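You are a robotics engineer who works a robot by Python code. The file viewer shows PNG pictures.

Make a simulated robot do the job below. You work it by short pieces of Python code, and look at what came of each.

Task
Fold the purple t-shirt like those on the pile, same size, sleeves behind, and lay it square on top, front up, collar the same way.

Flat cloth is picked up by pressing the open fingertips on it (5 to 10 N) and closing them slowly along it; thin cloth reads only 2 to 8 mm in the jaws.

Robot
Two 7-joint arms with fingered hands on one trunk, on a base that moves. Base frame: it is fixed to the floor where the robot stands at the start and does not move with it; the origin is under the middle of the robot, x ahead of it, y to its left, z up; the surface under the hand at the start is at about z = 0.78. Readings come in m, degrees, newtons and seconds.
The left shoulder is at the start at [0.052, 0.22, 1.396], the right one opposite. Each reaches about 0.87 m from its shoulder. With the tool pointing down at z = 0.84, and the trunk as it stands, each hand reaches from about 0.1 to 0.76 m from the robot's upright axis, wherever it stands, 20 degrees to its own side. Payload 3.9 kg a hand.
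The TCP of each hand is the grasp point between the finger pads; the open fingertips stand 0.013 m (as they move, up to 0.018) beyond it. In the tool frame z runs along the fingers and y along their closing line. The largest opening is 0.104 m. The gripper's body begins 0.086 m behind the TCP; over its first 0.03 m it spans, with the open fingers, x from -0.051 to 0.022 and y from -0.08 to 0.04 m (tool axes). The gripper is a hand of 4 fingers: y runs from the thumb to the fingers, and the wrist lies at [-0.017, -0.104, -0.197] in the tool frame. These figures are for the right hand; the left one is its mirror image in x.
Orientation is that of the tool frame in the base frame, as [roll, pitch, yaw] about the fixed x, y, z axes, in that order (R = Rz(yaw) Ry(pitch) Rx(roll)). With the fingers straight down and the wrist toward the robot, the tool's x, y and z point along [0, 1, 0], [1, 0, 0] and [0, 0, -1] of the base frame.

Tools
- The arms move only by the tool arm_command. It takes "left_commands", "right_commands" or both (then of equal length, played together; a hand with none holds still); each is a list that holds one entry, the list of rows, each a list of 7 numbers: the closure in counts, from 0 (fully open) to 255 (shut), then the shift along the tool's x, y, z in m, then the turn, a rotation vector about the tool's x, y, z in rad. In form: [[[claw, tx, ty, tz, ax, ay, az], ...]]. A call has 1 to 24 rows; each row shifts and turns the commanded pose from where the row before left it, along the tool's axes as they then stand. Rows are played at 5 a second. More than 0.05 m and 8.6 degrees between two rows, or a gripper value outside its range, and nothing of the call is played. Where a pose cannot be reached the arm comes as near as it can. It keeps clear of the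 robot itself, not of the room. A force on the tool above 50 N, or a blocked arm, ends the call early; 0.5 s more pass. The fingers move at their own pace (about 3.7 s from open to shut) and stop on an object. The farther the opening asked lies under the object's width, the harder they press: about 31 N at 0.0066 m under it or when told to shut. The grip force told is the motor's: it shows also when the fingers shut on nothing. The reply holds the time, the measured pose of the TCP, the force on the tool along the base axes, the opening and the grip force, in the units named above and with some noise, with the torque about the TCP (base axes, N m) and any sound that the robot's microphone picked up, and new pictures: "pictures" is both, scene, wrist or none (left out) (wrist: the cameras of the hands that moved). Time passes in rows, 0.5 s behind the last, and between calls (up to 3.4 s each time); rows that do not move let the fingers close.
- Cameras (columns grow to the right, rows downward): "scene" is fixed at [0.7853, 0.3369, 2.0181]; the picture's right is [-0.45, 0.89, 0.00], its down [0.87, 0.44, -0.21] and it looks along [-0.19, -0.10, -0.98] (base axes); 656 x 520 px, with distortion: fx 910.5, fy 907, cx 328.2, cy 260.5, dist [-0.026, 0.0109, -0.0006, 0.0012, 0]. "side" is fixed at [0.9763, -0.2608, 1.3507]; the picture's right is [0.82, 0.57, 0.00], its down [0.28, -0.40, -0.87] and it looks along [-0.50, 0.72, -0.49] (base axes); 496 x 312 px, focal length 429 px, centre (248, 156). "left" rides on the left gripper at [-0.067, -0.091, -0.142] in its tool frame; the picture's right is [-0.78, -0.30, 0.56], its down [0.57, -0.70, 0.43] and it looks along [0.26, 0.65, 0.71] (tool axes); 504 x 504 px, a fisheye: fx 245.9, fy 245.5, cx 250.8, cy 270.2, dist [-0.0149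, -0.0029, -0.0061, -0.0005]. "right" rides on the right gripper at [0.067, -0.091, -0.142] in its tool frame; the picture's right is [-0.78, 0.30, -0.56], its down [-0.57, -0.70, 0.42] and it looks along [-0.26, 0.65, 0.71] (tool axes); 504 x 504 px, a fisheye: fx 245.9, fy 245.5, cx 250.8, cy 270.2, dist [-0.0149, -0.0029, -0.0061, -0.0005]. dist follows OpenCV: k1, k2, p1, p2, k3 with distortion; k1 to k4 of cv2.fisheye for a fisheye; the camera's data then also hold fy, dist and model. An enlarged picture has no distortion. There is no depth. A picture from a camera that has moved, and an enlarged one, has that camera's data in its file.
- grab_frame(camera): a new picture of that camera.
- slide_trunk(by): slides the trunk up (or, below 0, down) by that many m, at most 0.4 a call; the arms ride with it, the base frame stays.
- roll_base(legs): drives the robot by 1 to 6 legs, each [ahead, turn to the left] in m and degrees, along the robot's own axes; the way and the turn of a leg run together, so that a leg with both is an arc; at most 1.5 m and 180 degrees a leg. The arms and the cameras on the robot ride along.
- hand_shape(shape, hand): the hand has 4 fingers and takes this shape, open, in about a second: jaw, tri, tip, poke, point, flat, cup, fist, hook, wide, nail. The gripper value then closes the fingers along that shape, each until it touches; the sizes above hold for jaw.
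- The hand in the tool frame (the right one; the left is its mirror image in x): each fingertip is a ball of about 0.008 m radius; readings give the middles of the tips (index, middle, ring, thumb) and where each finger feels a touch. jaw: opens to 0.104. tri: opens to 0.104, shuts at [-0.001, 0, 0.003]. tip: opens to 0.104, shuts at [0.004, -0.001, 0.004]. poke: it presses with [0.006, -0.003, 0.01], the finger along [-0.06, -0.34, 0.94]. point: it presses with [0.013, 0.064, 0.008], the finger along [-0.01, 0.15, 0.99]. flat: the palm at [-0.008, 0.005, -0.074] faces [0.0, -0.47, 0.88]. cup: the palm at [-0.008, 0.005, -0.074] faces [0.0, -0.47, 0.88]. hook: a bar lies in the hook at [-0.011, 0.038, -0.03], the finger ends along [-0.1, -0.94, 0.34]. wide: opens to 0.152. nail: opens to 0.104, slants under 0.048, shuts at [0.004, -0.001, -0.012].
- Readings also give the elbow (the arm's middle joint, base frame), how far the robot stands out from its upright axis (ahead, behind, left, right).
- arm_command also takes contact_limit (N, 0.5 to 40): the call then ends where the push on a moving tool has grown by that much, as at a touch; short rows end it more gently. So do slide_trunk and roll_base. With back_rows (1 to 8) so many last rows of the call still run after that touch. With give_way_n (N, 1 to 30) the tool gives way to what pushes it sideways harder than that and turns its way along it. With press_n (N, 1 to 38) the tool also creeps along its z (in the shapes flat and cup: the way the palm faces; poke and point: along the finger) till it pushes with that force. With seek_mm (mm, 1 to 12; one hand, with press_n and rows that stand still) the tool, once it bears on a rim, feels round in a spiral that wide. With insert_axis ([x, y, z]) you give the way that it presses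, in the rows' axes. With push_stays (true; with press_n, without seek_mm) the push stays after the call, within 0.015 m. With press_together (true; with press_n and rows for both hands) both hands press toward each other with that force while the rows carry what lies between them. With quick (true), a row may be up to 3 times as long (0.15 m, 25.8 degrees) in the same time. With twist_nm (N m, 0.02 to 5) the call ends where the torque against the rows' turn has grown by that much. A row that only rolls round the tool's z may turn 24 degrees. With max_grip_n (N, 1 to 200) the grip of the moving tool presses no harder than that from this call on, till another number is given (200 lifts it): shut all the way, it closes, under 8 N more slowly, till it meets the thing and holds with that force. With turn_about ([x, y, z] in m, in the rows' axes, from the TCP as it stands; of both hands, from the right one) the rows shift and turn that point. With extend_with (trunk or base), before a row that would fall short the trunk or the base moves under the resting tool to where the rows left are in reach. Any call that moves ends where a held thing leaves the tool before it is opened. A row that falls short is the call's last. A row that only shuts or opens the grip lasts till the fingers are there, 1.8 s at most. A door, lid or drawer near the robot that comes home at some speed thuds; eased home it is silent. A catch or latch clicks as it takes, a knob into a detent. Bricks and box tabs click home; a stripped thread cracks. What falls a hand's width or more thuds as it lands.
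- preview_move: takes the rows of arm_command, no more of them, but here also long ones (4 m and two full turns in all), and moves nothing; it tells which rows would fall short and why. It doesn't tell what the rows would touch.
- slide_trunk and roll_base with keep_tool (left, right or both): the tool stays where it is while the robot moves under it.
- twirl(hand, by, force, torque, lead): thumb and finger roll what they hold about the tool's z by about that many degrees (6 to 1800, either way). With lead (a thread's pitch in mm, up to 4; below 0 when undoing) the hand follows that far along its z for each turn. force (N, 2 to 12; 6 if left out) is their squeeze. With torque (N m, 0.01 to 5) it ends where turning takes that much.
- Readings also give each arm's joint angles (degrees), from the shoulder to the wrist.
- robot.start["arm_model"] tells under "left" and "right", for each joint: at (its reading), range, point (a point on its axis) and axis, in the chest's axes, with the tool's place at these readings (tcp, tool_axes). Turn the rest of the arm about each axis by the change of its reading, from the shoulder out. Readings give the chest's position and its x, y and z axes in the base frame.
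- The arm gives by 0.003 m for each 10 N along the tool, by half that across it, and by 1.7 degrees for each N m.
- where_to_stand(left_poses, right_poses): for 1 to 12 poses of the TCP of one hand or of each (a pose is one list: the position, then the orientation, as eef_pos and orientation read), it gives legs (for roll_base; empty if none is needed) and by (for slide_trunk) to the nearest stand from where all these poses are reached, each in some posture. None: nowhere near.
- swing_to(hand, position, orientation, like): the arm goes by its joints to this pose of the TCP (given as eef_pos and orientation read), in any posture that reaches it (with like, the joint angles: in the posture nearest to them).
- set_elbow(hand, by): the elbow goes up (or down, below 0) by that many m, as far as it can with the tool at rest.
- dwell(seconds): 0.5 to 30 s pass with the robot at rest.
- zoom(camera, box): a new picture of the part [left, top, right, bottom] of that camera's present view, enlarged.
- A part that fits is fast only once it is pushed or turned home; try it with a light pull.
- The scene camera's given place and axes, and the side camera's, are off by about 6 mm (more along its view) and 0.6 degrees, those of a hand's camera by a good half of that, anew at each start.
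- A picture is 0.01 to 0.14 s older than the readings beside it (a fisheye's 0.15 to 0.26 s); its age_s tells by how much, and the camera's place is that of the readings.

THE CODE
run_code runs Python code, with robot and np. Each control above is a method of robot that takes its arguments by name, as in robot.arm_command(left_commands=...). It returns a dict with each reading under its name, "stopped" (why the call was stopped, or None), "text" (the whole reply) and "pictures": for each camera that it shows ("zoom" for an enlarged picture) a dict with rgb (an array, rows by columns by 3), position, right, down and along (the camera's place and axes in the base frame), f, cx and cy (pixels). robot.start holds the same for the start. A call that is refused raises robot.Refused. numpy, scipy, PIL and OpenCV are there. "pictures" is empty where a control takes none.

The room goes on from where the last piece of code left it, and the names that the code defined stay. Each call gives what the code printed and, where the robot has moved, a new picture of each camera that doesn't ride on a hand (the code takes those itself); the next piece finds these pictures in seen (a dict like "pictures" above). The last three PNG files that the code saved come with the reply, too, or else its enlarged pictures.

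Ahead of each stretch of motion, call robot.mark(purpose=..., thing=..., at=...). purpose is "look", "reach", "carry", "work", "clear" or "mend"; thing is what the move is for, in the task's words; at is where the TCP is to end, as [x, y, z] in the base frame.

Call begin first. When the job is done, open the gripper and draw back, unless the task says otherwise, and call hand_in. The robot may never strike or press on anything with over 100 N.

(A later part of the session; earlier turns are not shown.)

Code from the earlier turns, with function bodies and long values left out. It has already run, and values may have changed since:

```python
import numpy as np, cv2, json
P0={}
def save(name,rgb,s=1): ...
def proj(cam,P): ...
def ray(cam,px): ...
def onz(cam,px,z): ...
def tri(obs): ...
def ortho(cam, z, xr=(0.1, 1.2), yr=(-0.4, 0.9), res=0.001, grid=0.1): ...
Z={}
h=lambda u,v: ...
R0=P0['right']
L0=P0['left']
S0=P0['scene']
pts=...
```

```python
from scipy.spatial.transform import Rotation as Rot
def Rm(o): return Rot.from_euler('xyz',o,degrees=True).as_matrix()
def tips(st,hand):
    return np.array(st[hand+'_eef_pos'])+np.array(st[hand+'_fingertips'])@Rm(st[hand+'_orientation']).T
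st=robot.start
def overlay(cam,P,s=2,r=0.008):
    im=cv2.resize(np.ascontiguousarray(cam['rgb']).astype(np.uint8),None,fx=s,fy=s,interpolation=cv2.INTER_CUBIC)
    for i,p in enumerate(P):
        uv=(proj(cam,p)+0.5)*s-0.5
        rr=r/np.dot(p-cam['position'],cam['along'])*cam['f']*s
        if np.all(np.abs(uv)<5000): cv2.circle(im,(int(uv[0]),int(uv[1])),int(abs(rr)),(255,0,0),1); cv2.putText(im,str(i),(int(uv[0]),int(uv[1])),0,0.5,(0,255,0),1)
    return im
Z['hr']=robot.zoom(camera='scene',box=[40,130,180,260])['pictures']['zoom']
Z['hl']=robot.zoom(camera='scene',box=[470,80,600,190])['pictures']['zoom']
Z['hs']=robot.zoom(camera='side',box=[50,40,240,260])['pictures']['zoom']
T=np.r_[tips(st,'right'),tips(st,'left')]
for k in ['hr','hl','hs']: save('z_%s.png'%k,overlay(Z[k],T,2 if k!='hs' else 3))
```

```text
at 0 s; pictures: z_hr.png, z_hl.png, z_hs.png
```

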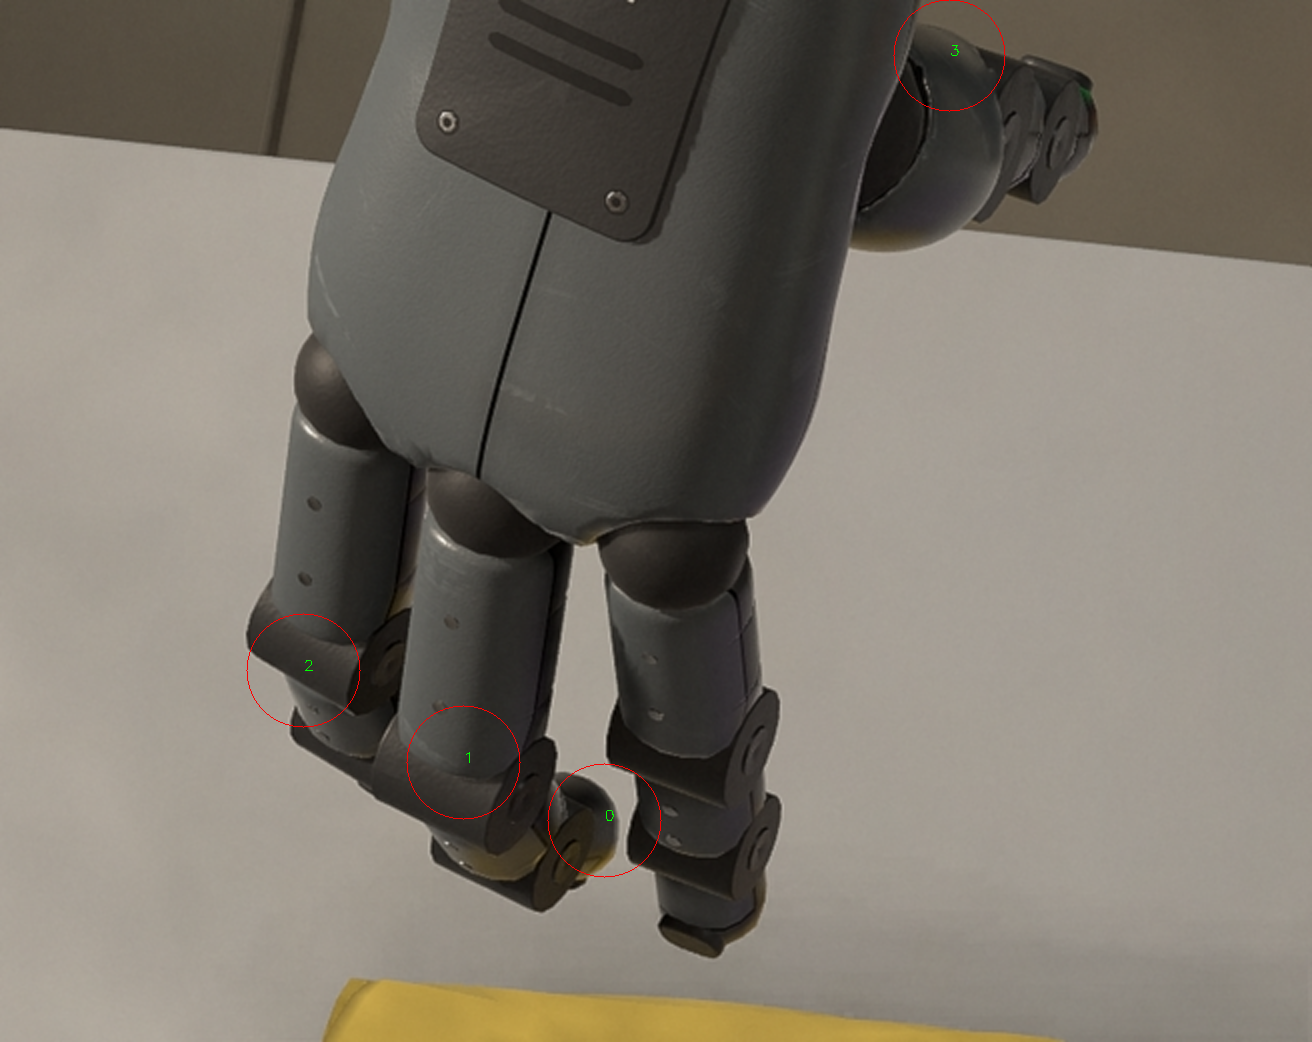

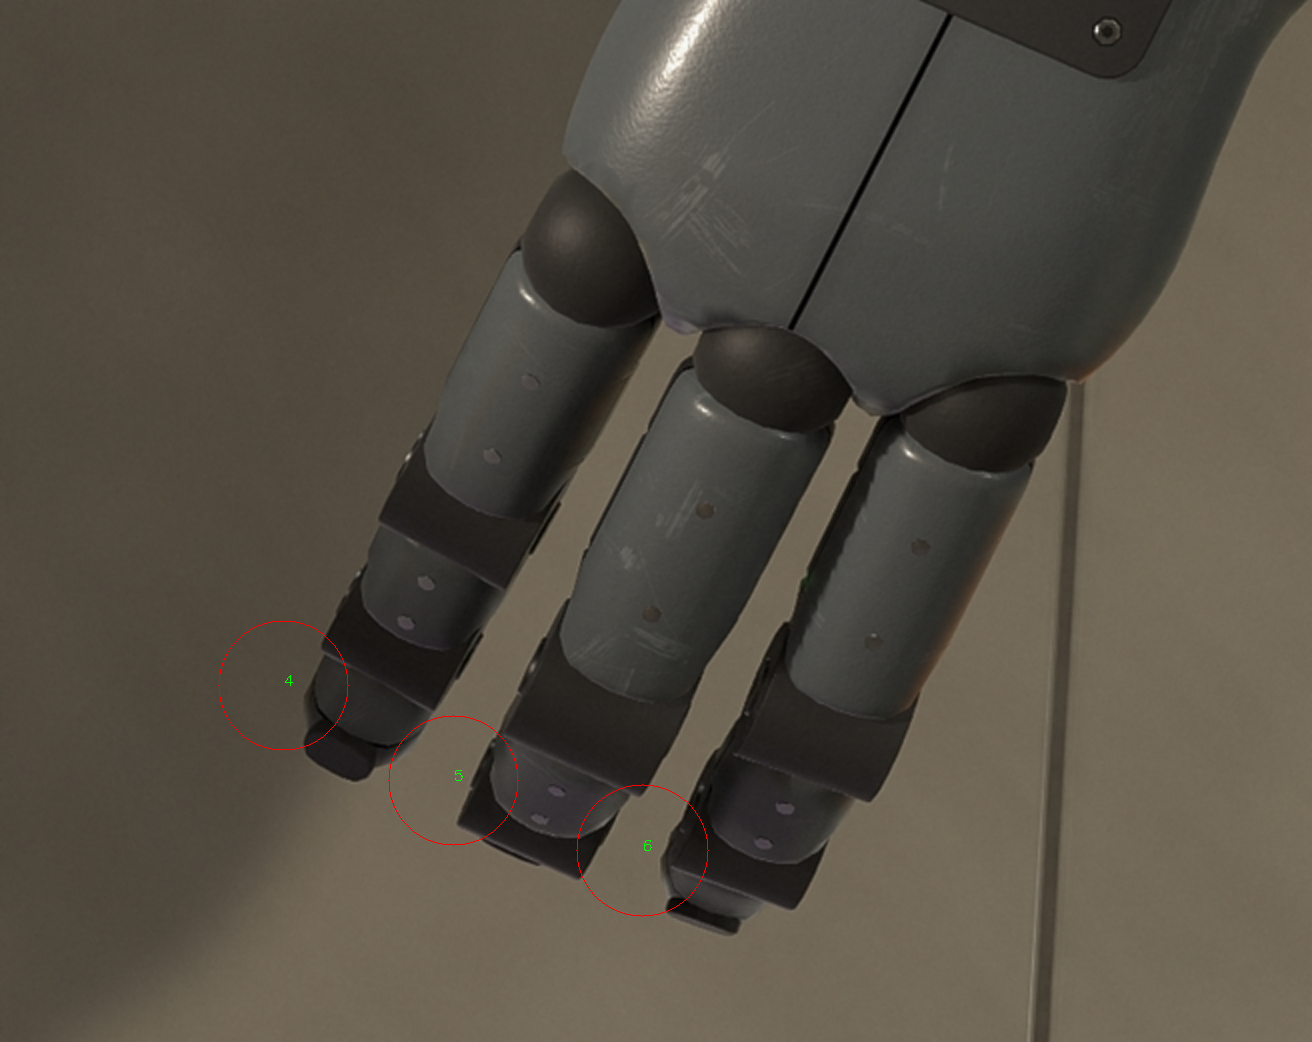

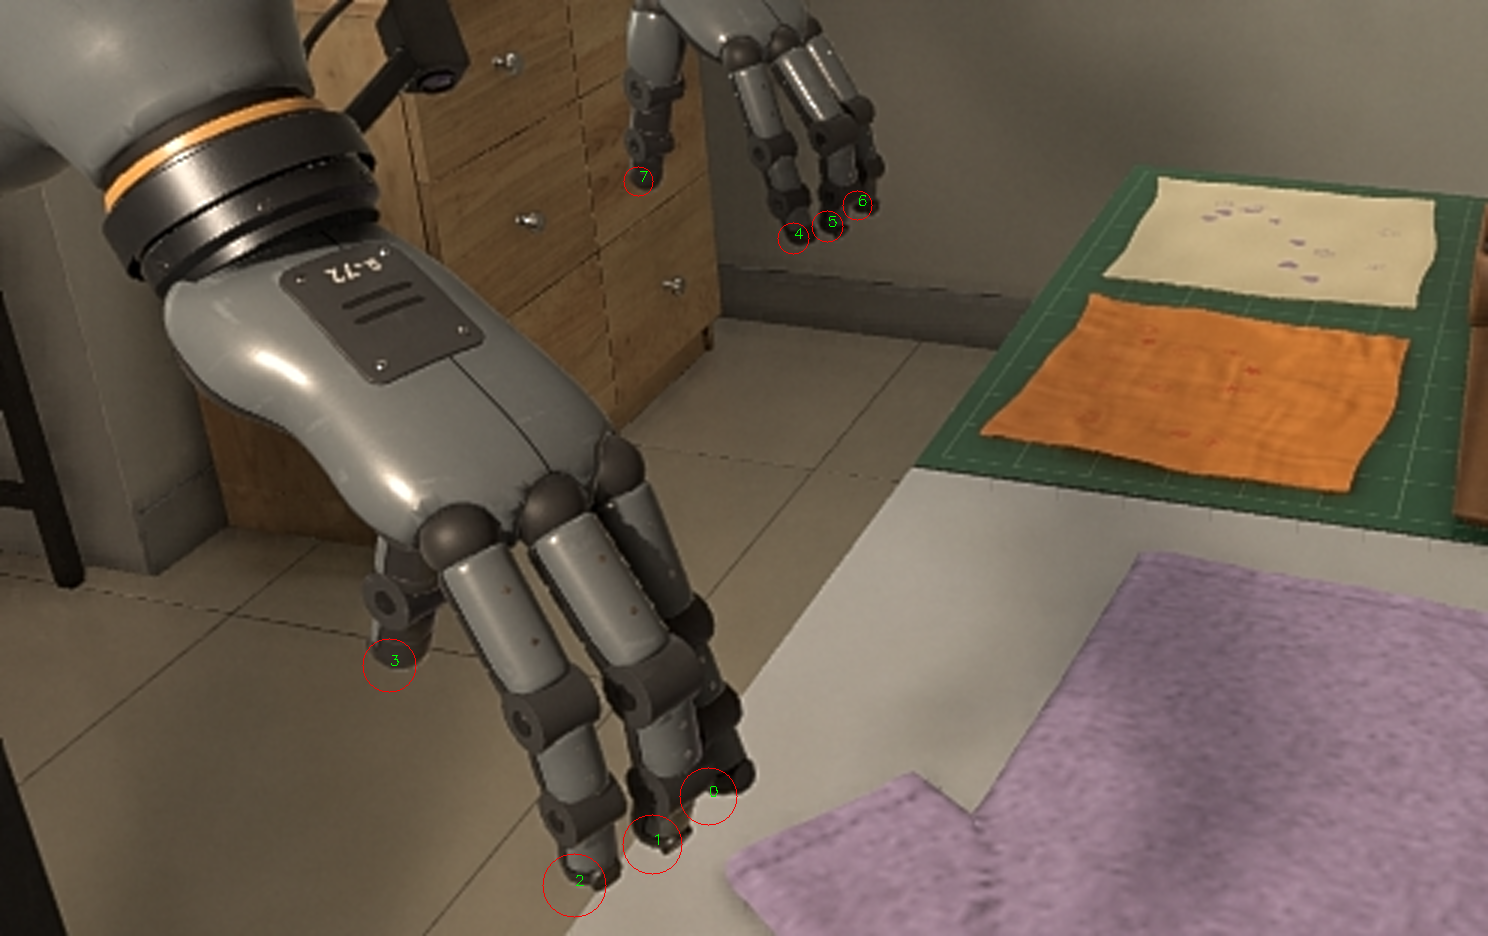

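```python
from scipy.optimize import least_squares
t3=lambda u,v:((u+.5)/3-.5,(v+.5)/3-.5)
names={}
for k in ['pile','s1','hr','hl']: names[id(Z[k])]='scene'
for k in ['s2','hs']: names[id(Z[k])]='side'
for k in ['pl','s3']: names[id(Z[k])]='left'
names[id(Z['pr'])]='right'; names[id(R0)]='right'; names[id(L0)]='left'; names[id(S0)]='scene'
tipobs=[(Z['hr'],h(712,895),0),(Z['hr'],h(565,830),1),(Z['hr'],h(1050,125),3),(Z['hl'],h(365,712),4),(Z['hl'],h(722,872),6),
 (Z['hs'],t3(402,642),3),(Z['hs'],t3(590,860),2),(Z['hs'],t3(662,822),1),(Z['hs'],t3(722,770),0),(Z['hs'],t3(646,170),7),(Z['hs'],t3(797,228),4),(Z['hs'],t3(833,217),5),(Z['hs'],t3(862,197),6)]
cn=['scene','side','left','right']
def adj(cam,d):
    c=dict(cam); R=Rot.from_rotvec(d[3:]).as_matrix()
    c['position']=cam['position']+d[:3]
    for a in ['right','down','along']: c[a]=R@cam[a]
    return c
keys=list(pts)
def res(x):
    D={n:x[6*i:6*i+6] for i,n in enumerate(cn)}
    off={'right':x[24:27],'left':x[27:30]}
    X=x[30:].reshape(-1,3); r=[]
    for n in cn:
        if n in('scene','side'): r+=list(D[n][:3]/0.005)+list(D[n][3:]/np.radians(0.5))
        else: r+=list((D[n][:3]-off[n])/0.002)+list(D[n][3:]/np.radians(0.4))+list(off[n]/0.0025)
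    for k,p in zip(keys,X):
        for cam,px in pts[k]:
            c=adj(cam,D[names[id(cam)]]); d=ray(c,px)[0]; v=p-c['position']; r+=list((v-d*(v@d))/0.0015)
    for cam,px,i in tipobs:
        c=adj(cam,D[names[id(cam)]]); d=ray(c,px)[0]; v=T[i]+off['right' if i<4 else 'left']-c['position']; r+=list((v-d*(v@d))/0.002)
    return np.array(r)
x0=np.r_[np.zeros(30),np.concatenate([tri(pts[k])[0] for k in keys])]
sol=least_squares(res,x0,loss='soft_l1',x_scale=0.01)
CAL={n:sol.x[6*i:6*i+6] for i,n in enumerate(cn)}
for n in cn: print(n,CAL[n][:3],np.degrees(CAL[n][3:]))
print(sol.x[24:30], np.sqrt(np.mean(sol.fun**2)))
PT={}
for k,p in zip(keys,sol.x[30:].reshape(-1,3)):
    PT[k]=p; print(k,p,np.round(tri([(adj(c,CAL[names[id(c)]]),px) for c,px in pts[k]])[1],4))
print('f_hem',onz(adj(Z['s2'],CAL['side']),h(757,262),0.785))
```

```text
scene [ 0.0004 -0.004   0.003 ] [-0.7117 -0.149  -0.843 ]
side [ 0.0005 -0.0003 -0.0007] [-0.331  -0.1972  0.2761]
left [ 0.0002  0.0006 -0.0039] [0.2028 0.2789 0.1036]
right [0.0012 0.0011 0.0024] [ 0.0577 -0.0096  0.1258]
[ 0.0001  0.0017  0.0015 -0.0004 -0.0006 -0.0025] 0.46879995140291997
nsl_top [0.4747 0.1849 0.7817] [0.0022 0.0003 0.0006 0.0022]
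nsl_low [0.5054 0.2857 0.7852] [0.0001 0.0004 0.0005]
n_pit [0.5436 0.2824 0.779 ] [0.0012 0.0016 0.0006]
n_hem [0.477  0.5345 0.7795] [0.0006 0.0006]
f_pit [0.8696 0.3682 0.7814] [0.0017 0.0033 0.0027]
fsl_low [0.9019 0.396  0.783 ] [0.0006 0.0011 0.0011]
fsl_top [0.9678 0.3113 0.7902] [0.0018 0.0018]
col_f [0.8046 0.158  0.7839] [0.0007 0.0004 0.0009]
col_n [0.701  0.1301 0.7823] [0.0002 0.0002 0.0003]
star1 [ 0.7121 -0.016   0.8361] [0.0004 0.0004 0.0007]
star2 [0.7162 0.0269 0.8346] [0.0002 0.0004 0.0005]
star3 [ 0.7508 -0.0059  0.8366] [0.0006 0.     0.0007]
star4 [0.7546 0.0415 0.8359] [0.0009 0.0005 0.0008]
star5 [0.7881 0.011  0.8371] [0.0001 0.0003 0.0004]
p_nb [0.6254 0.0679 0.8296] [0.0003 0.0009 0.0011]
p_fb [0.7839 0.128  0.8347] [0.0021 0.0014 0.0007]
p_nt [ 0.6935 -0.1112  0.8341] [0.0009 0.0021 0.0028]
p_coln [ 0.7395 -0.1203  0.8283] [0.002  0.0006 0.002 ]
p_colf [ 0.833  -0.0807  0.8324] [0.0004 0.0006 0.0009]
mat [0.2911 0.5477 0.7743] [0.0003 0.0004 0.0003]
f_hem [[0.8   0.614 0.785]]
at 0 s; pictures: none, as the robot has not moved
```

```python
TH=np.radians(14.8); U=np.array([np.cos(TH),np.sin(TH),0]); V=np.array([-np.sin(TH),np.cos(TH),0]); ZZ=np.array([0,0,1.])
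O=(PT['col_f']+PT['col_n'])/2; O[2]=0
def W(u,v,z): return O+u*U+v*V+z*ZZ
def toS(p): p=np.asarray(p)-O; return np.stack([p@U,p@V,p[...,2]],-1)
for k,p in PT.items(): print(k,toS(p))
print('f_hem',toS(onz(adj(Z['s2'],CAL['side']),h(757,262),0.781)))
def orthoS(cam,z,ur=(-0.35,0.35),vr=(-0.3,0.55),res=0.0007,grid=0.05,fr=None):
    o,uu,vv=fr if fr else (O,U,V)
    us=np.arange(ur[1],ur[0],-res); vs=np.arange(vr[1],vr[0],-res)
    A,B=np.meshgrid(us,vs,indexing='ij')
    uv=proj(cam,o+A[...,None]*uu+B[...,None]*vv+z*ZZ).astype(np.float32)
    im=cv2.remap(np.ascontiguousarray(cam['rgb']).astype(np.uint8),uv[...,0],uv[...,1],cv2.INTER_CUBIC)
    if grid:
        for x in np.arange(np.ceil(ur[0]/grid)*grid,ur[1],grid):
            r=int(round((ur[1]-x)/res)); im[r:r+1,::5]=(0,255,255); cv2.putText(im,'%.2f'%x,(2,r-2),0,0.45,(255,0,0),1)
        for y in np.arange(np.ceil(vr[0]/grid)*grid,vr[1],grid):
            c=int(round((vr[1]-y)/res)); im[::5,c:c+1]=(0,255,255); cv2.putText(im,'%.2f'%y,(c+2,12),0,0.45,(255,0,0),1)
    return im
save('o1.png',orthoS(adj(S0,CAL['scene']),0.781))
save('o2.png',orthoS(adj(R0,CAL['right']),0.781))
save('o3.png',orthoS(adj(Z['pile'],CAL['scene']),0.833,ur=(-0.17,0.13),vr=(-0.3,0.0),res=0.0003))
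```

```text
nsl_top [-0.2584  0.1106  0.7817]
nsl_low [-0.203   0.2001  0.7852]
n_pit [-0.1669  0.1872  0.779 ]
n_hem [-0.1669  0.448   0.7795]
f_pit [0.1702 0.1869 0.7814]
fsl_low [0.2085 0.2055 0.783 ]
fsl_top [0.2506 0.1068 0.7902]
col_f [0.0537 0.0002 0.7839]
col_n [-0.0537 -0.0002  0.7823]
star1 [-0.0802 -0.1443  0.8361]
star2 [-0.0652 -0.1039  0.8346]
star3 [-0.0402 -0.1444  0.8366]
star4 [-0.0244 -0.0996  0.8359]
star5 [ 0.0002 -0.1376  0.8371]
p_nb [-0.1426 -0.041   0.8296]
p_fb [ 0.026  -0.0235  0.8347]
p_nt [-0.1225 -0.2316  0.8341]
p_coln [-0.0803 -0.2522  0.8283]
p_colf [ 0.0202 -0.2377  0.8324]
mat [-0.3432  0.5082  0.7743]
f_hem [[0.1661 0.4486 0.781 ]]
at 0 s; pictures: o1.png, o2.png, o3.png
```

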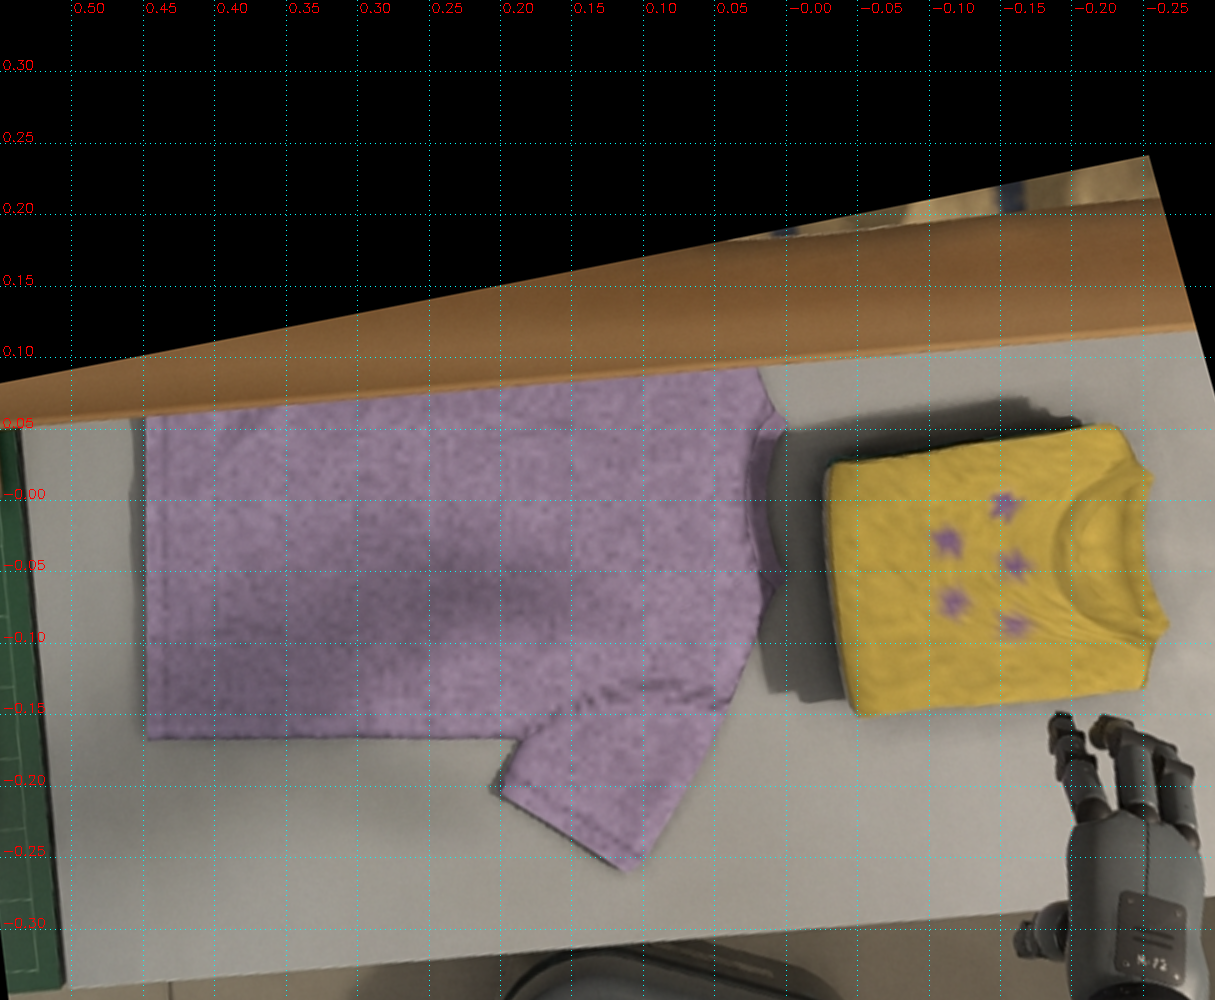

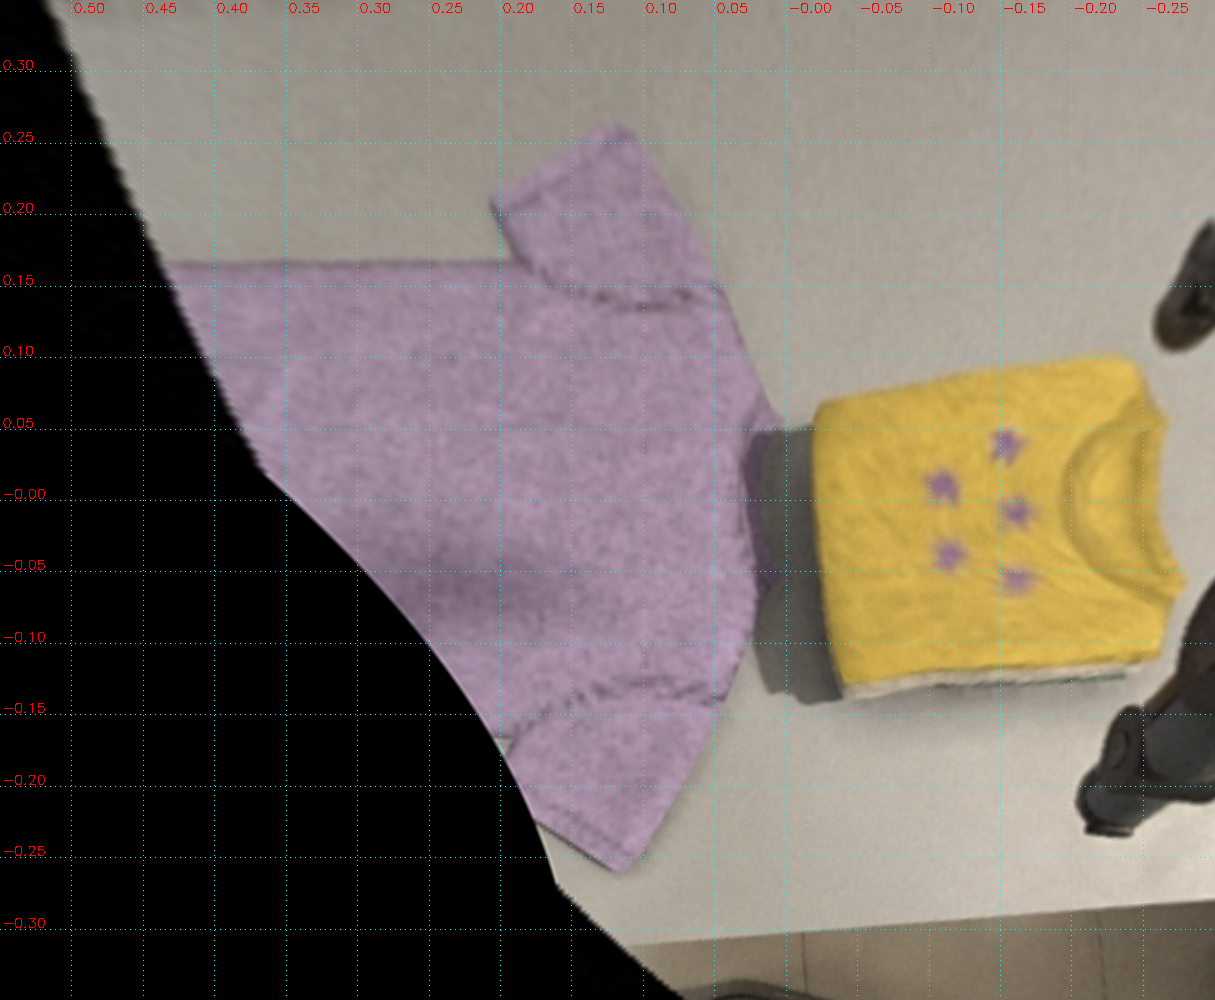

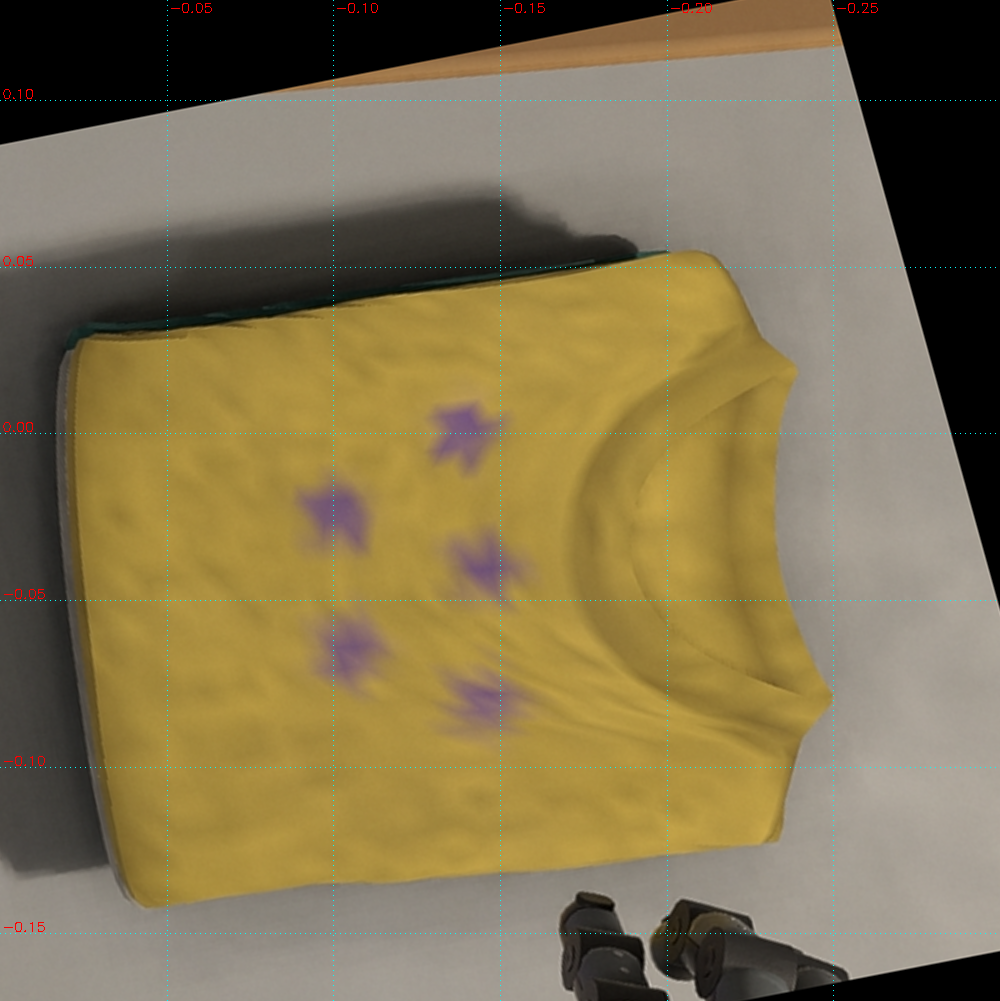

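```python
Z['u1']=robot.zoom(camera='left',box=[130,350,400,504])['pictures']['zoom']
save('z_u1.png',Z['u1']['rgb'],2)
Lc=adj(L0,CAL['left'])
save('o_floor.png',ortho(Lc,0.0,xr=(-0.4,1.2),yr=(-0.6,1.4),res=0.002,grid=0.2))
Z['u2']=robot.zoom(camera='left',box=[370,130,504,330])['pictures']['zoom']
save('z_u2.png',Z['u2']['rgb'],2)
# shelf corner
Rc=adj(R0,CAL['right'])
for nm,c,px in [('R shelf corner',Rc,h(932,297)),('R bracket',Rc,h(722,205)),('L bracket',Lc,h(475,48)),('L bracket2',Lc,h(233,240))]:
    print(nm,c['position'],ray(c,px))
print(tri([(Rc,h(722,205)),(Lc,h(475,48))]))
```

```text
R shelf corner [0.5306 0.0624 1.1895] [[ 0.8492 -0.4745  0.2318]]
R bracket [0.5306 0.0624 1.1895] [[ 0.9898 -0.1423  0.0037]]
L bracket [0.2411 0.3    1.1681] [[ 0.9457 -0.324   0.0264]]
L bracket2 [0.2411 0.3    1.1681] [[0.9704 0.2395 0.0306]]
(array([ 1.2246, -0.0372,  1.1938]), [0.0017403393400745397, 0.0017403393400743411])
at 0 s; pictures: z_u1.png, o_floor.png, z_u2.png
```

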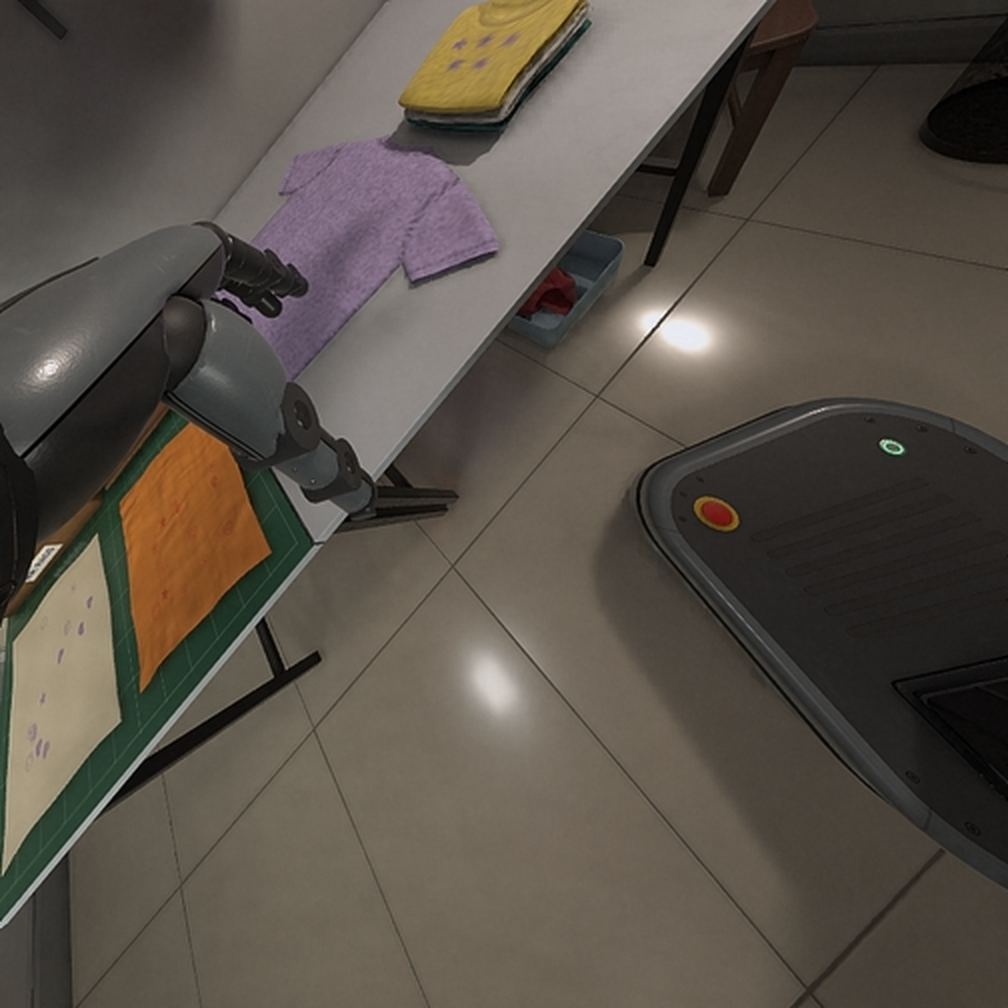

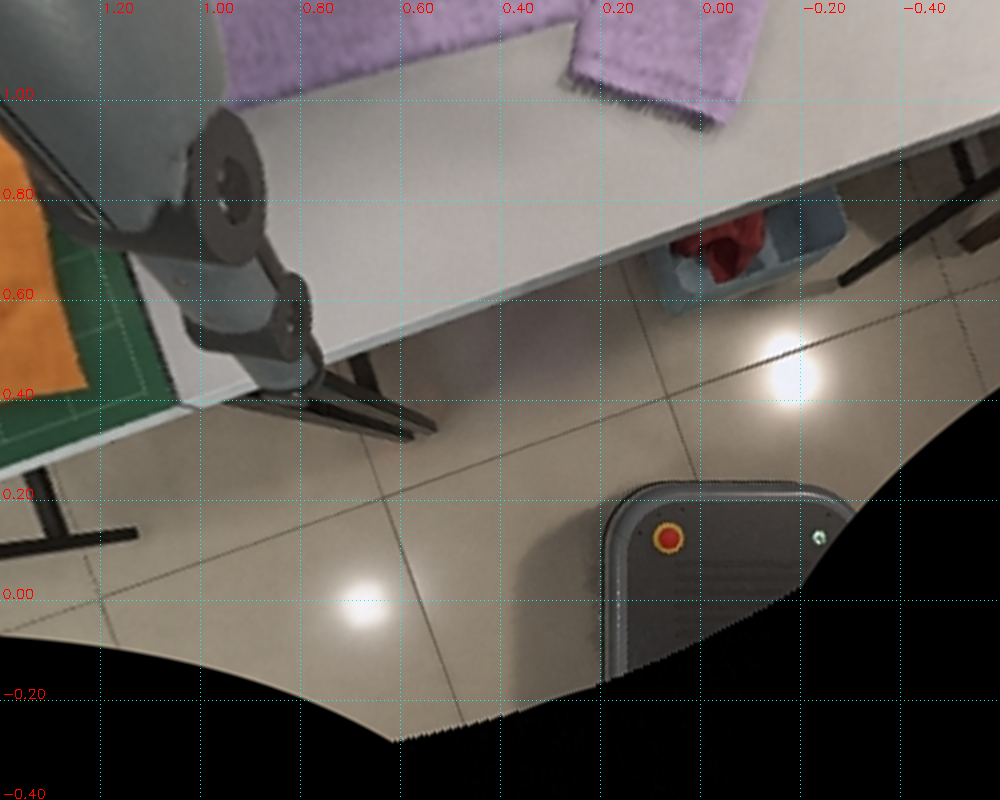

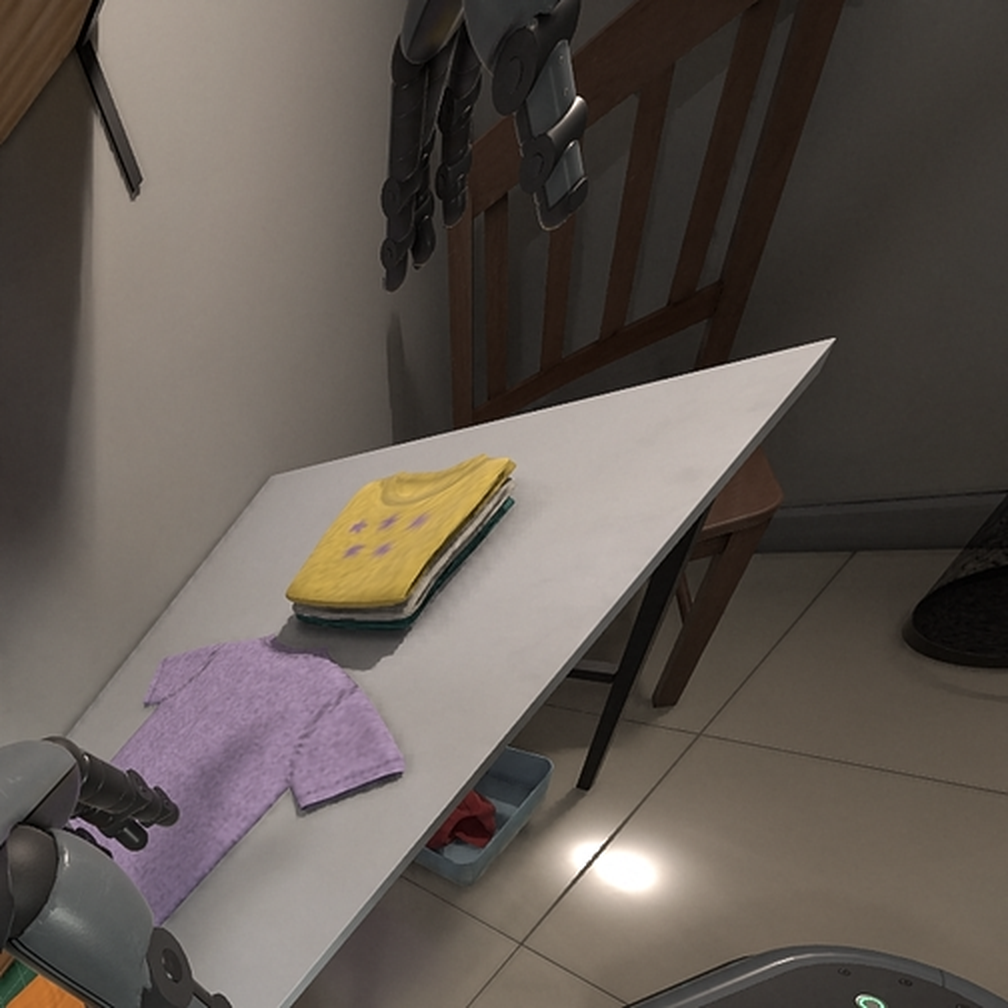

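```python
AM=robot.start['arm_model']
def rodr(a,t):
    K=np.array([[0,-a[2],a[1]],[a[2],0,-a[0]],[-a[1],a[0],0]]); return np.eye(3)+np.sin(t)*K+(1-np.cos(t))*K@K
MOD={}
for hnd in ['left','right']:
    m=AM[hnd]; ax=np.array(m['axis']); ax/=np.linalg.norm(ax,axis=1,keepdims=True)
    Rt=np.array(m['tool_axes']).T; u_,_,vt=np.linalg.svd(Rt)
    MOD[hnd]=dict(ax=ax,pt=np.array(m['point']),at=np.radians(m['at']),rng=np.radians(m['range']),tcp=np.array(m['tcp']),R=u_@vt)
def fk(hnd,q):
    m=MOD[hnd]; R=np.eye(3); t=np.zeros(3); P=[];A=[]
    for i in range(7):
        P.append(R@m['pt'][i]+t); A.append(R@m['ax'][i])
        Ri=rodr(m['ax'][i],q[i]-m['at'][i]); ti=m['pt'][i]-Ri@m['pt'][i]
        t=R@ti+t; R=R@Ri
    return R@m['tcp']+t,R@m['R'],np.array(P),np.array(A)
def ik(hnd,p,R,q0,it=150,mid=0.02):
    m=MOD[hnd]; q=q0.copy(); lo,hi=m['rng'][:,0]+0.03,m['rng'][:,1]-0.03; c=(lo+hi)/2
    for k in range(it):
        pp,RR,P,A=fk(hnd,q)
        e=np.r_[p-pp,0.3*Rot.from_matrix(R@RR.T).as_rotvec()]
        if np.linalg.norm(e)<2e-4 and k>8: break
        J=np.r_[np.cross(A,pp-P).T,0.3*A.T]
        Ji=J.T@np.linalg.inv(J@J.T+1e-4*np.eye(6))
        dq=Ji@e+(np.eye(7)-Ji@J)@(-(mid if k<it-30 else 0)*((q-c)/((hi-lo)/2))**3*5)
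        dq*=min(1,0.3/np.abs(dq).max()); q=np.clip(q+dq,lo,hi)
    return q,np.linalg.norm(e)
Rdown=np.array([[0,1,0],[1,0,0],[0,0,-1.]]).T
def Rz(a): return Rot.from_euler('z',a,degrees=True).as_matrix()
def RT(yaw,tilt=0,roll=0):
    # yaw from the shirt's u axis; tilt>0: fingers point ahead; roll about tool y
    return Rz(np.degrees(TH)+yaw)@Rdown@Rot.from_euler('x',-tilt,degrees=True).as_matrix()@Rot.from_euler('y',roll,degrees=True).as_matrix()
print(RT(0,30)[:,2])
def tochest(stand,p,R):
    u,v,hd,cz=stand; c=W(u,v,cz); Rb=Rz(np.degrees(TH)+hd)
    return Rb.T@(p-c),Rb.T@R
QN={'left':np.radians([20,40,-40,100,20,-40,60]),'right':np.radians([20,40,-40,100,20,-40,60])}
def test(stand,hnd,poses,q0=None,show=True):
    q=(QN[hnd] if q0 is None else q0).copy(); out=[]
    for (u,v,z,yaw,tilt) in poses:
        p,R=tochest(stand,W(u,v,z),RT(yaw,tilt)); q,e=ik(hnd,p,R,q)
        P=fk(hnd,q)[2]; el=toS(Rz(np.degrees(TH)+stand[2])@P[3]+W(*stand[:2],stand[3]))
        out.append((q,e))
        if show: print(hnd,(u,v,z,yaw,tilt),'err %.3f'%e,np.round(np.degrees(q)),'elbow',np.round(el,2))
    return out
for stand in [(-0.56,0.2,0,1.25)]:
    print(stand)
    test(stand,'right',[(-0.235,0.14,0.79,0,0),(0.06,0.14,0.8,0,-25),(0.24,0.14,0.79,0,0),(-0.06,0.14,0.8,0,30)])
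    test(stand,'left',[(-0.155,0.43,0.79,0,0),(-0.02,0.43,0.8,0,-25),(0.155,0.43,0.79,0,0),(0.02,0.43,0.8,0,30)])
print(toS(np.array([0,0,0.])))
```

```text
[ 0.4834  0.1277 -0.866 ]
(-0.56, 0.2, 0, 1.25)
right (-0.235, 0.14, 0.79, 0, 0) err 0.000 [-11.  34. -63. 122. -30. -72.  70.] elbow [-0.54 -0.16  1.  ]
right (0.06, 0.14, 0.8, 0, -25) err 0.000 [ 44.  12. -43.  61.  31. -77.  41.] elbow [-0.26 -0.03  1.06]
right (0.24, 0.14, 0.79, 0, 0) err 0.073 [  72.    9. -123.   29.   88.  -25.   61.] elbow [-0.21  0.02  1.14]
right (-0.06, 0.14, 0.8, 0, 30) err 0.000 [ 38.  42. -96. 100. -35. -74. 119.] elbow [-0.31 -0.18  1.07]
left (-0.155, 0.43, 0.79, 0, 0) err 0.000 [-13.  57. -41. 124.  -5. -53.  66.] elbow [-0.52  0.65  1.08]
left (-0.02, 0.43, 0.8, 0, -25) err 0.000 [ 29.  48. -48.  95.  46. -72.  44.] elbow [-0.34  0.61  1.08]
left (0.155, 0.43, 0.79, 0, 0) err 0.000 [ 41.  32. -51.  60.  30. -43.  42.] elbow [-0.28  0.53  1.08]
left (0.02, 0.43, 0.8, 0, 30) err 0.000 [ -4.  30. -29.  90. -48. -23.  82.] elbow [-0.49  0.56  0.99]
[-0.7646  0.0531  0.    ]
at 0 s; pictures: none, as the robot has not moved
```

```python
def best(stand,hnd,pose,n=6):
    u,v,z,yaw,tilt=pose
    p,R=tochest(stand,W(u,v,z),RT(yaw,tilt)); rng=np.random.default_rng(0); b=None
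    for i in range(n):
        q0=QN[hnd]+(rng.normal(size=7)*0.4 if i else 0)
        q,e=ik(hnd,p,R,q0,it=80)
        if b is None or e<b[1]: b=(q,e)
        if e<5e-4: break
    q,e=b; m=MOD[hnd]['rng']; mar=np.degrees(np.minimum(q-m[:,0],m[:,1]-q)).min()
    return '%s%s e=%.3f elb=%d mar=%d'%(hnd[0],pose,e,np.degrees(q[3]),mar)
for su,sv in [(-0.50,0.18),(-0.46,0.16)]:
    print('---',su,sv)
    s=(su,sv,0,1.386)
    for hnd,ps in [('right',(-0.225,0.13,0.79,0,0)),('right',(0.06,0.13,0.81,0,-20)),('left',(-0.145,0.42,0.79,0,0)),('left',(-0.03,0.42,0.81,0,-20))]: print(best(s,hnd,ps))
    s=(su,sv,0,1.22)
    for hnd,ps in [('right',(-0.225,0.13,0.79,0,0)),('right',(0.225,0.13,0.79,0,0)),('right',(-0.06,0.13,0.81,0,30)),('left',(0.145,0.42,0.79,0,0)),('left',(0.03,0.42,0.81,0,30))]: print(best(s,hnd,ps))
    for hd in (15,30):
      s=(su,sv,hd,1.25); print(' hd',hd)
      for hnd,ps in [('right',(0.06,0.42,0.79,110,0)),('right',(0.06,0.04,0.81,110,25)),('right',(0.06,0.2,0.79,110,0)),('left',(-0.06,0.42,0.79,70,0)),('left',(-0.06,0.04,0.81,70,25)),('left',(-0.06,0.2,0.79,70,0))]: print(best(s,hnd,ps))
    for hd in (-20,-40):
      s=(su,sv,hd,1.3); print(' hd',hd)
      for hnd,ps in [('left',(0.02,-0.2,1.05,-104,0)),('left',(0.0,-0.04,0.86,-104,25)),('right',(-0.10,-0.22,1.05,-64,0)),('right',(-0.12,-0.05,0.86,-64,25))]: print(best(s,hnd,ps))
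```

```text
--- -0.5 0.18
r(-0.225, 0.13, 0.79, 0, 0) e=0.000 elb=95 mar=45
r(0.06, 0.13, 0.81, 0, -20) e=0.000 elb=58 mar=37
l(-0.145, 0.42, 0.79, 0, 0) e=0.000 elb=98 mar=45
l(-0.03, 0.42, 0.81, 0, -20) e=0.000 elb=90 mar=53
r(-0.225, 0.13, 0.79, 0, 0) e=0.000 elb=129 mar=14
r(0.225, 0.13, 0.79, 0, 0) e=0.000 elb=50 mar=36
r(-0.06, 0.13, 0.81, 0, 30) e=0.000 elb=108 mar=35
l(0.145, 0.42, 0.79, 0, 0) e=0.000 elb=87 mar=56
l(0.03, 0.42, 0.81, 0, 30) e=0.000 elb=105 mar=38
 hd 15
r(0.06, 0.42, 0.79, 110, 0) e=0.000 elb=33 mar=26
r(0.06, 0.04, 0.81, 110, 25) e=0.000 elb=53 mar=28
r(0.06, 0.2, 0.79, 110, 0) e=0.000 elb=81 mar=59
l(-0.06, 0.42, 0.79, 70, 0) e=0.000 elb=92 mar=17
l(-0.06, 0.04, 0.81, 70, 25) e=0.290 elb=11 mar=1
l(-0.06, 0.2, 0.79, 70, 0) e=0.000 elb=65 mar=4
 hd 30
r(0.06, 0.42, 0.79, 110, 0) e=0.000 elb=69 mar=60
r(0.06, 0.04, 0.81, 110, 25) e=0.000 elb=65 mar=42
r(0.06, 0.2, 0.79, 110, 0) e=0.000 elb=95 mar=48
l(-0.06, 0.42, 0.79, 70, 0) e=0.000 elb=78 mar=21
l(-0.06, 0.04, 0.81, 70, 25) e=0.344 elb=15 mar=1
l(-0.06, 0.2, 0.79, 70, 0) e=0.011 elb=54 mar=1
 hd -20
l(0.02, -0.2, 1.05, -104, 0) e=0.000 elb=56 mar=33
l(0.0, -0.04, 0.86, -104, 25) e=0.000 elb=75 mar=30
r(-0.1, -0.22, 1.05, -64, 0) e=0.000 elb=128 mar=3
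r(-0.12, -0.05, 0.86, -64, 25) e=0.000 elb=90 mar=22
 hd -40
l(0.02, -0.2, 1.05, -104, 0) e=0.000 elb=89 mar=54
l(0.0, -0.04, 0.86, -104, 25) e=0.000 elb=93 mar=50
r(-0.1, -0.22, 1.05, -64, 0) e=0.000 elb=107 mar=6
r(-0.12, -0.05, 0.86, -64, 25) e=0.000 elb=76 mar=18
--- -0.46 0.16
r(-0.225, 0.13, 0.79, 0, 0) e=0.000 elb=94 mar=42
r(0.06, 0.13, 0.81, 0, -20) e=0.000 elb=67 mar=38
l(-0.145, 0.42, 0.79, 0, 0) e=0.000 elb=100 mar=37
l(-0.03, 0.42, 0.81, 0, -20) e=0.000 elb=96 mar=47
r(-0.225, 0.13, 0.79, 0, 0) e=0.000 elb=127 mar=16
r(0.225, 0.13, 0.79, 0, 0) e=0.000 elb=63 mar=38
r(-0.06, 0.13, 0.81, 0, 30) e=0.000 elb=109 mar=34
l(0.145, 0.42, 0.79, 0, 0) e=0.000 elb=96 mar=47
l(0.03, 0.42, 0.81, 0, 30) e=0.000 elb=110 mar=33
 hd 15
r(0.06, 0.42, 0.79, 110, 0) e=0.000 elb=50 mar=32
r(0.06, 0.04, 0.81, 110, 25) e=0.000 elb=69 mar=29
r(0.06, 0.2, 0.79, 110, 0) e=0.000 elb=90 mar=53
l(-0.06, 0.42, 0.79, 70, 0) e=0.000 elb=100 mar=17
l(-0.06, 0.04, 0.81, 70, 25) e=0.156 elb=24 mar=1
l(-0.06, 0.2, 0.79, 70, 0) e=0.000 elb=76 mar=9
 hd 30
r(0.06, 0.42, 0.79, 110, 0) e=0.000 elb=77 mar=60
r(0.06, 0.04, 0.81, 110, 25) e=0.000 elb=78 mar=48
r(0.06, 0.2, 0.79, 110, 0) e=0.000 elb=103 mar=40
l(-0.06, 0.42, 0.79, 70, 0) e=0.000 elb=88 mar=20
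l(-0.06, 0.04, 0.81, 70, 25) e=0.298 elb=21 mar=1
l(-0.06, 0.2, 0.79, 70, 0) e=0.000 elb=64 mar=2
 hd -20
l(0.02, -0.2, 1.05, -104, 0) e=0.000 elb=75 mar=41
l(0.0, -0.04, 0.86, -104, 25) e=0.000 elb=87 mar=34
r(-0.1, -0.22, 1.05, -64, 0) e=0.000 elb=137 mar=1
r(-0.12, -0.05, 0.86, -64, 25) e=0.000 elb=94 mar=21
 hd -40
l(0.02, -0.2, 1.05, -104, 0) e=0.000 elb=101 mar=42
l(0.0, -0.04, 0.86, -104, 25) e=0.000 elb=102 mar=41
r(-0.1, -0.22, 1.05, -64, 0) e=0.000 elb=117 mar=2
r(-0.12, -0.05, 0.86, -64, 25) e=0.000 elb=82 mar=21
at 0 s; pictures: none, as the robot has not moved
```

```python
from scipy.interpolate import PchipInterpolator
from scipy.spatial.transform import Slerp
ST=dict(robot.start); CLAW={'left':0,'right':0}
def upd(r):
    for k,v in r.items():
        if k not in('pictures','text'): ST[k]=v
    return r
def pose(hnd): return np.array(ST[hnd+'_eef_pos'],float),Rm(ST[hnd+'_orientation'])
def claw_of(g): return int(round(np.clip(255*(1-g/0.104),0,255)))
def rows_of(start,path):
    p,R=start; rows=[]
    for (p2,R2,c) in path:
        t=R.T@(p2-p); w=Rot.from_matrix(R.T@R2).as_rotvec()
        rows.append([float(c)]+[float(x) for x in t]+[float(x) for x in w]); p,R=p2,R2
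    return rows
def ease(n,a=0.25):
    t=(np.arange(n)+0.5)/n; v=np.minimum(1,np.minimum(t,1-t)/a+0.1); s=np.cumsum(v); return s/s[-1]
def spline(wps,n,knots=None,a=0.25):
    # wps: list of (p,R,claw), first is the start
    P=np.array([w[0] for w in wps]); Rs=Rot.from_matrix([w[1] for w in wps]); C=np.array([w[2] for w in wps],float)
    if knots is None:
        d=[max(np.linalg.norm(P[i+1]-P[i]),0.33*(Rs[i].inv()*Rs[i+1]).magnitude(),1e-4) for i in range(len(P)-1)]
        knots=np.r_[0,np.cumsum(d)]
    knots=np.array(knots,float)/knots[-1]; s=np.clip(ease(n,a),0,1)
    pp=PchipInterpolator(knots,P)(s); RR=Slerp(knots,Rs)(s).as_matrix(); cc=np.interp(s,knots,C)
    return [(pp[i],RR[i],round(cc[i])) for i in range(n)]
def here(hnd): return pose(hnd)+(CLAW[hnd],)
def mk(left=None,right=None):
    kw={}
    for hnd,pa in(('left',left),('right',right)):
        if pa is not None:
            rw=rows_of(pose(hnd),pa); a=np.array(rw)
            assert np.linalg.norm(a[:,1:4],axis=1).max()<0.05 and np.degrees(np.linalg.norm(a[:,4:],axis=1).max())<8.6,(hnd,np.linalg.norm(a[:,1:4],axis=1).max(),np.degrees(np.linalg.norm(a[:,4:],axis=1).max()))
            kw[hnd+'_commands']=[rw]
    return kw
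def report(r=None):
    for hnd in('left','right'):
        p,R=pose(hnd); print(hnd,'uvz',toS(p),'ori',ST[hnd+'_orientation'],'F',ST[hnd+'_wrist_force'],'gap',ST[hnd+'_finger_gap'],'grip',ST[hnd+'_gripper_force'],'q',ST[hnd+'_joint angles'])
    print('stopped',ST['stopped'],'t',ST['clock'])
def go(left=None,right=None,quiet=False,**kw):
    r=upd(robot.arm_command(**mk(left,right),**kw))
    if left is not None: CLAW['left']=left[-1][2]
    if right is not None: CLAW['right']=right[-1][2]
    if not quiet: report()
    return r
def prev(left=None,right=None):
    r=robot.preview_move(**mk(left,right)); print(r['text']); return r
STAND=(-0.49,0.13,0)
def rel(p,R):  # pose that is now as the given one will be at the stand
    Rb=Rz(np.degrees(TH)); return Rb.T@(p-W(STAND[0],STAND[1],0)),Rb.T@R
gR=claw_of(0.042); gL=claw_of(0.034)
pr=spline([here('right'),rel(W(-0.222,0.125,0.93),RT(0))+(gR,)],13)
pl=spline([here('left'),rel(W(-0.14,0.42,0.93),RT(0))+(gL,)],13)
prev(pl,pr)
# two arcs to the stand
tgt=W(STAND[0],STAND[1],0)[:2]; x0_,y0_,h0_=ST['robot x, y, heading']
def arcs(x,y,hd,legs):
    hd=np.radians(hd)
    for a,t in legs:
        t=np.radians(t); c=a*np.sinc(t/2/np.pi); x+=c*np.cos(hd+t/2); y+=c*np.sin(hd+t/2); hd+=t
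    return np.array([x,y,np.degrees(hd)])
s=least_squares(lambda z:arcs(x0_,y0_,h0_,[(z[0],z[1]),(z[0],np.degrees(TH)-h0_-z[1])])[:2]-tgt,[0.15,40]).x
LEGS=[[float(s[0]),float(s[1])],[float(s[0]),float(np.degrees(TH)-h0_-s[1])]]; print(tgt,LEGS)
```

```text
every row is in reach
left fingertips at the last pose, as now bent (base frame): [[0.409, 0.278, 0.927], [0.41, 0.301, 0.926], [0.41, 0.325, 0.93], [0.29, 0.29, 0.929]]
right fingertips at the last pose, as now bent (base frame): [[0.327, 0.007, 0.927], [0.328, -0.016, 0.926], [0.327, -0.04, 0.93], [0.208, -0.006, 0.929]]
[0.2458 0.1445] [[0.1459169811611107, 51.16909299137411], [0.1459169811611107, -36.26909299137411]]
at 0 s; pictures: scene, side
```

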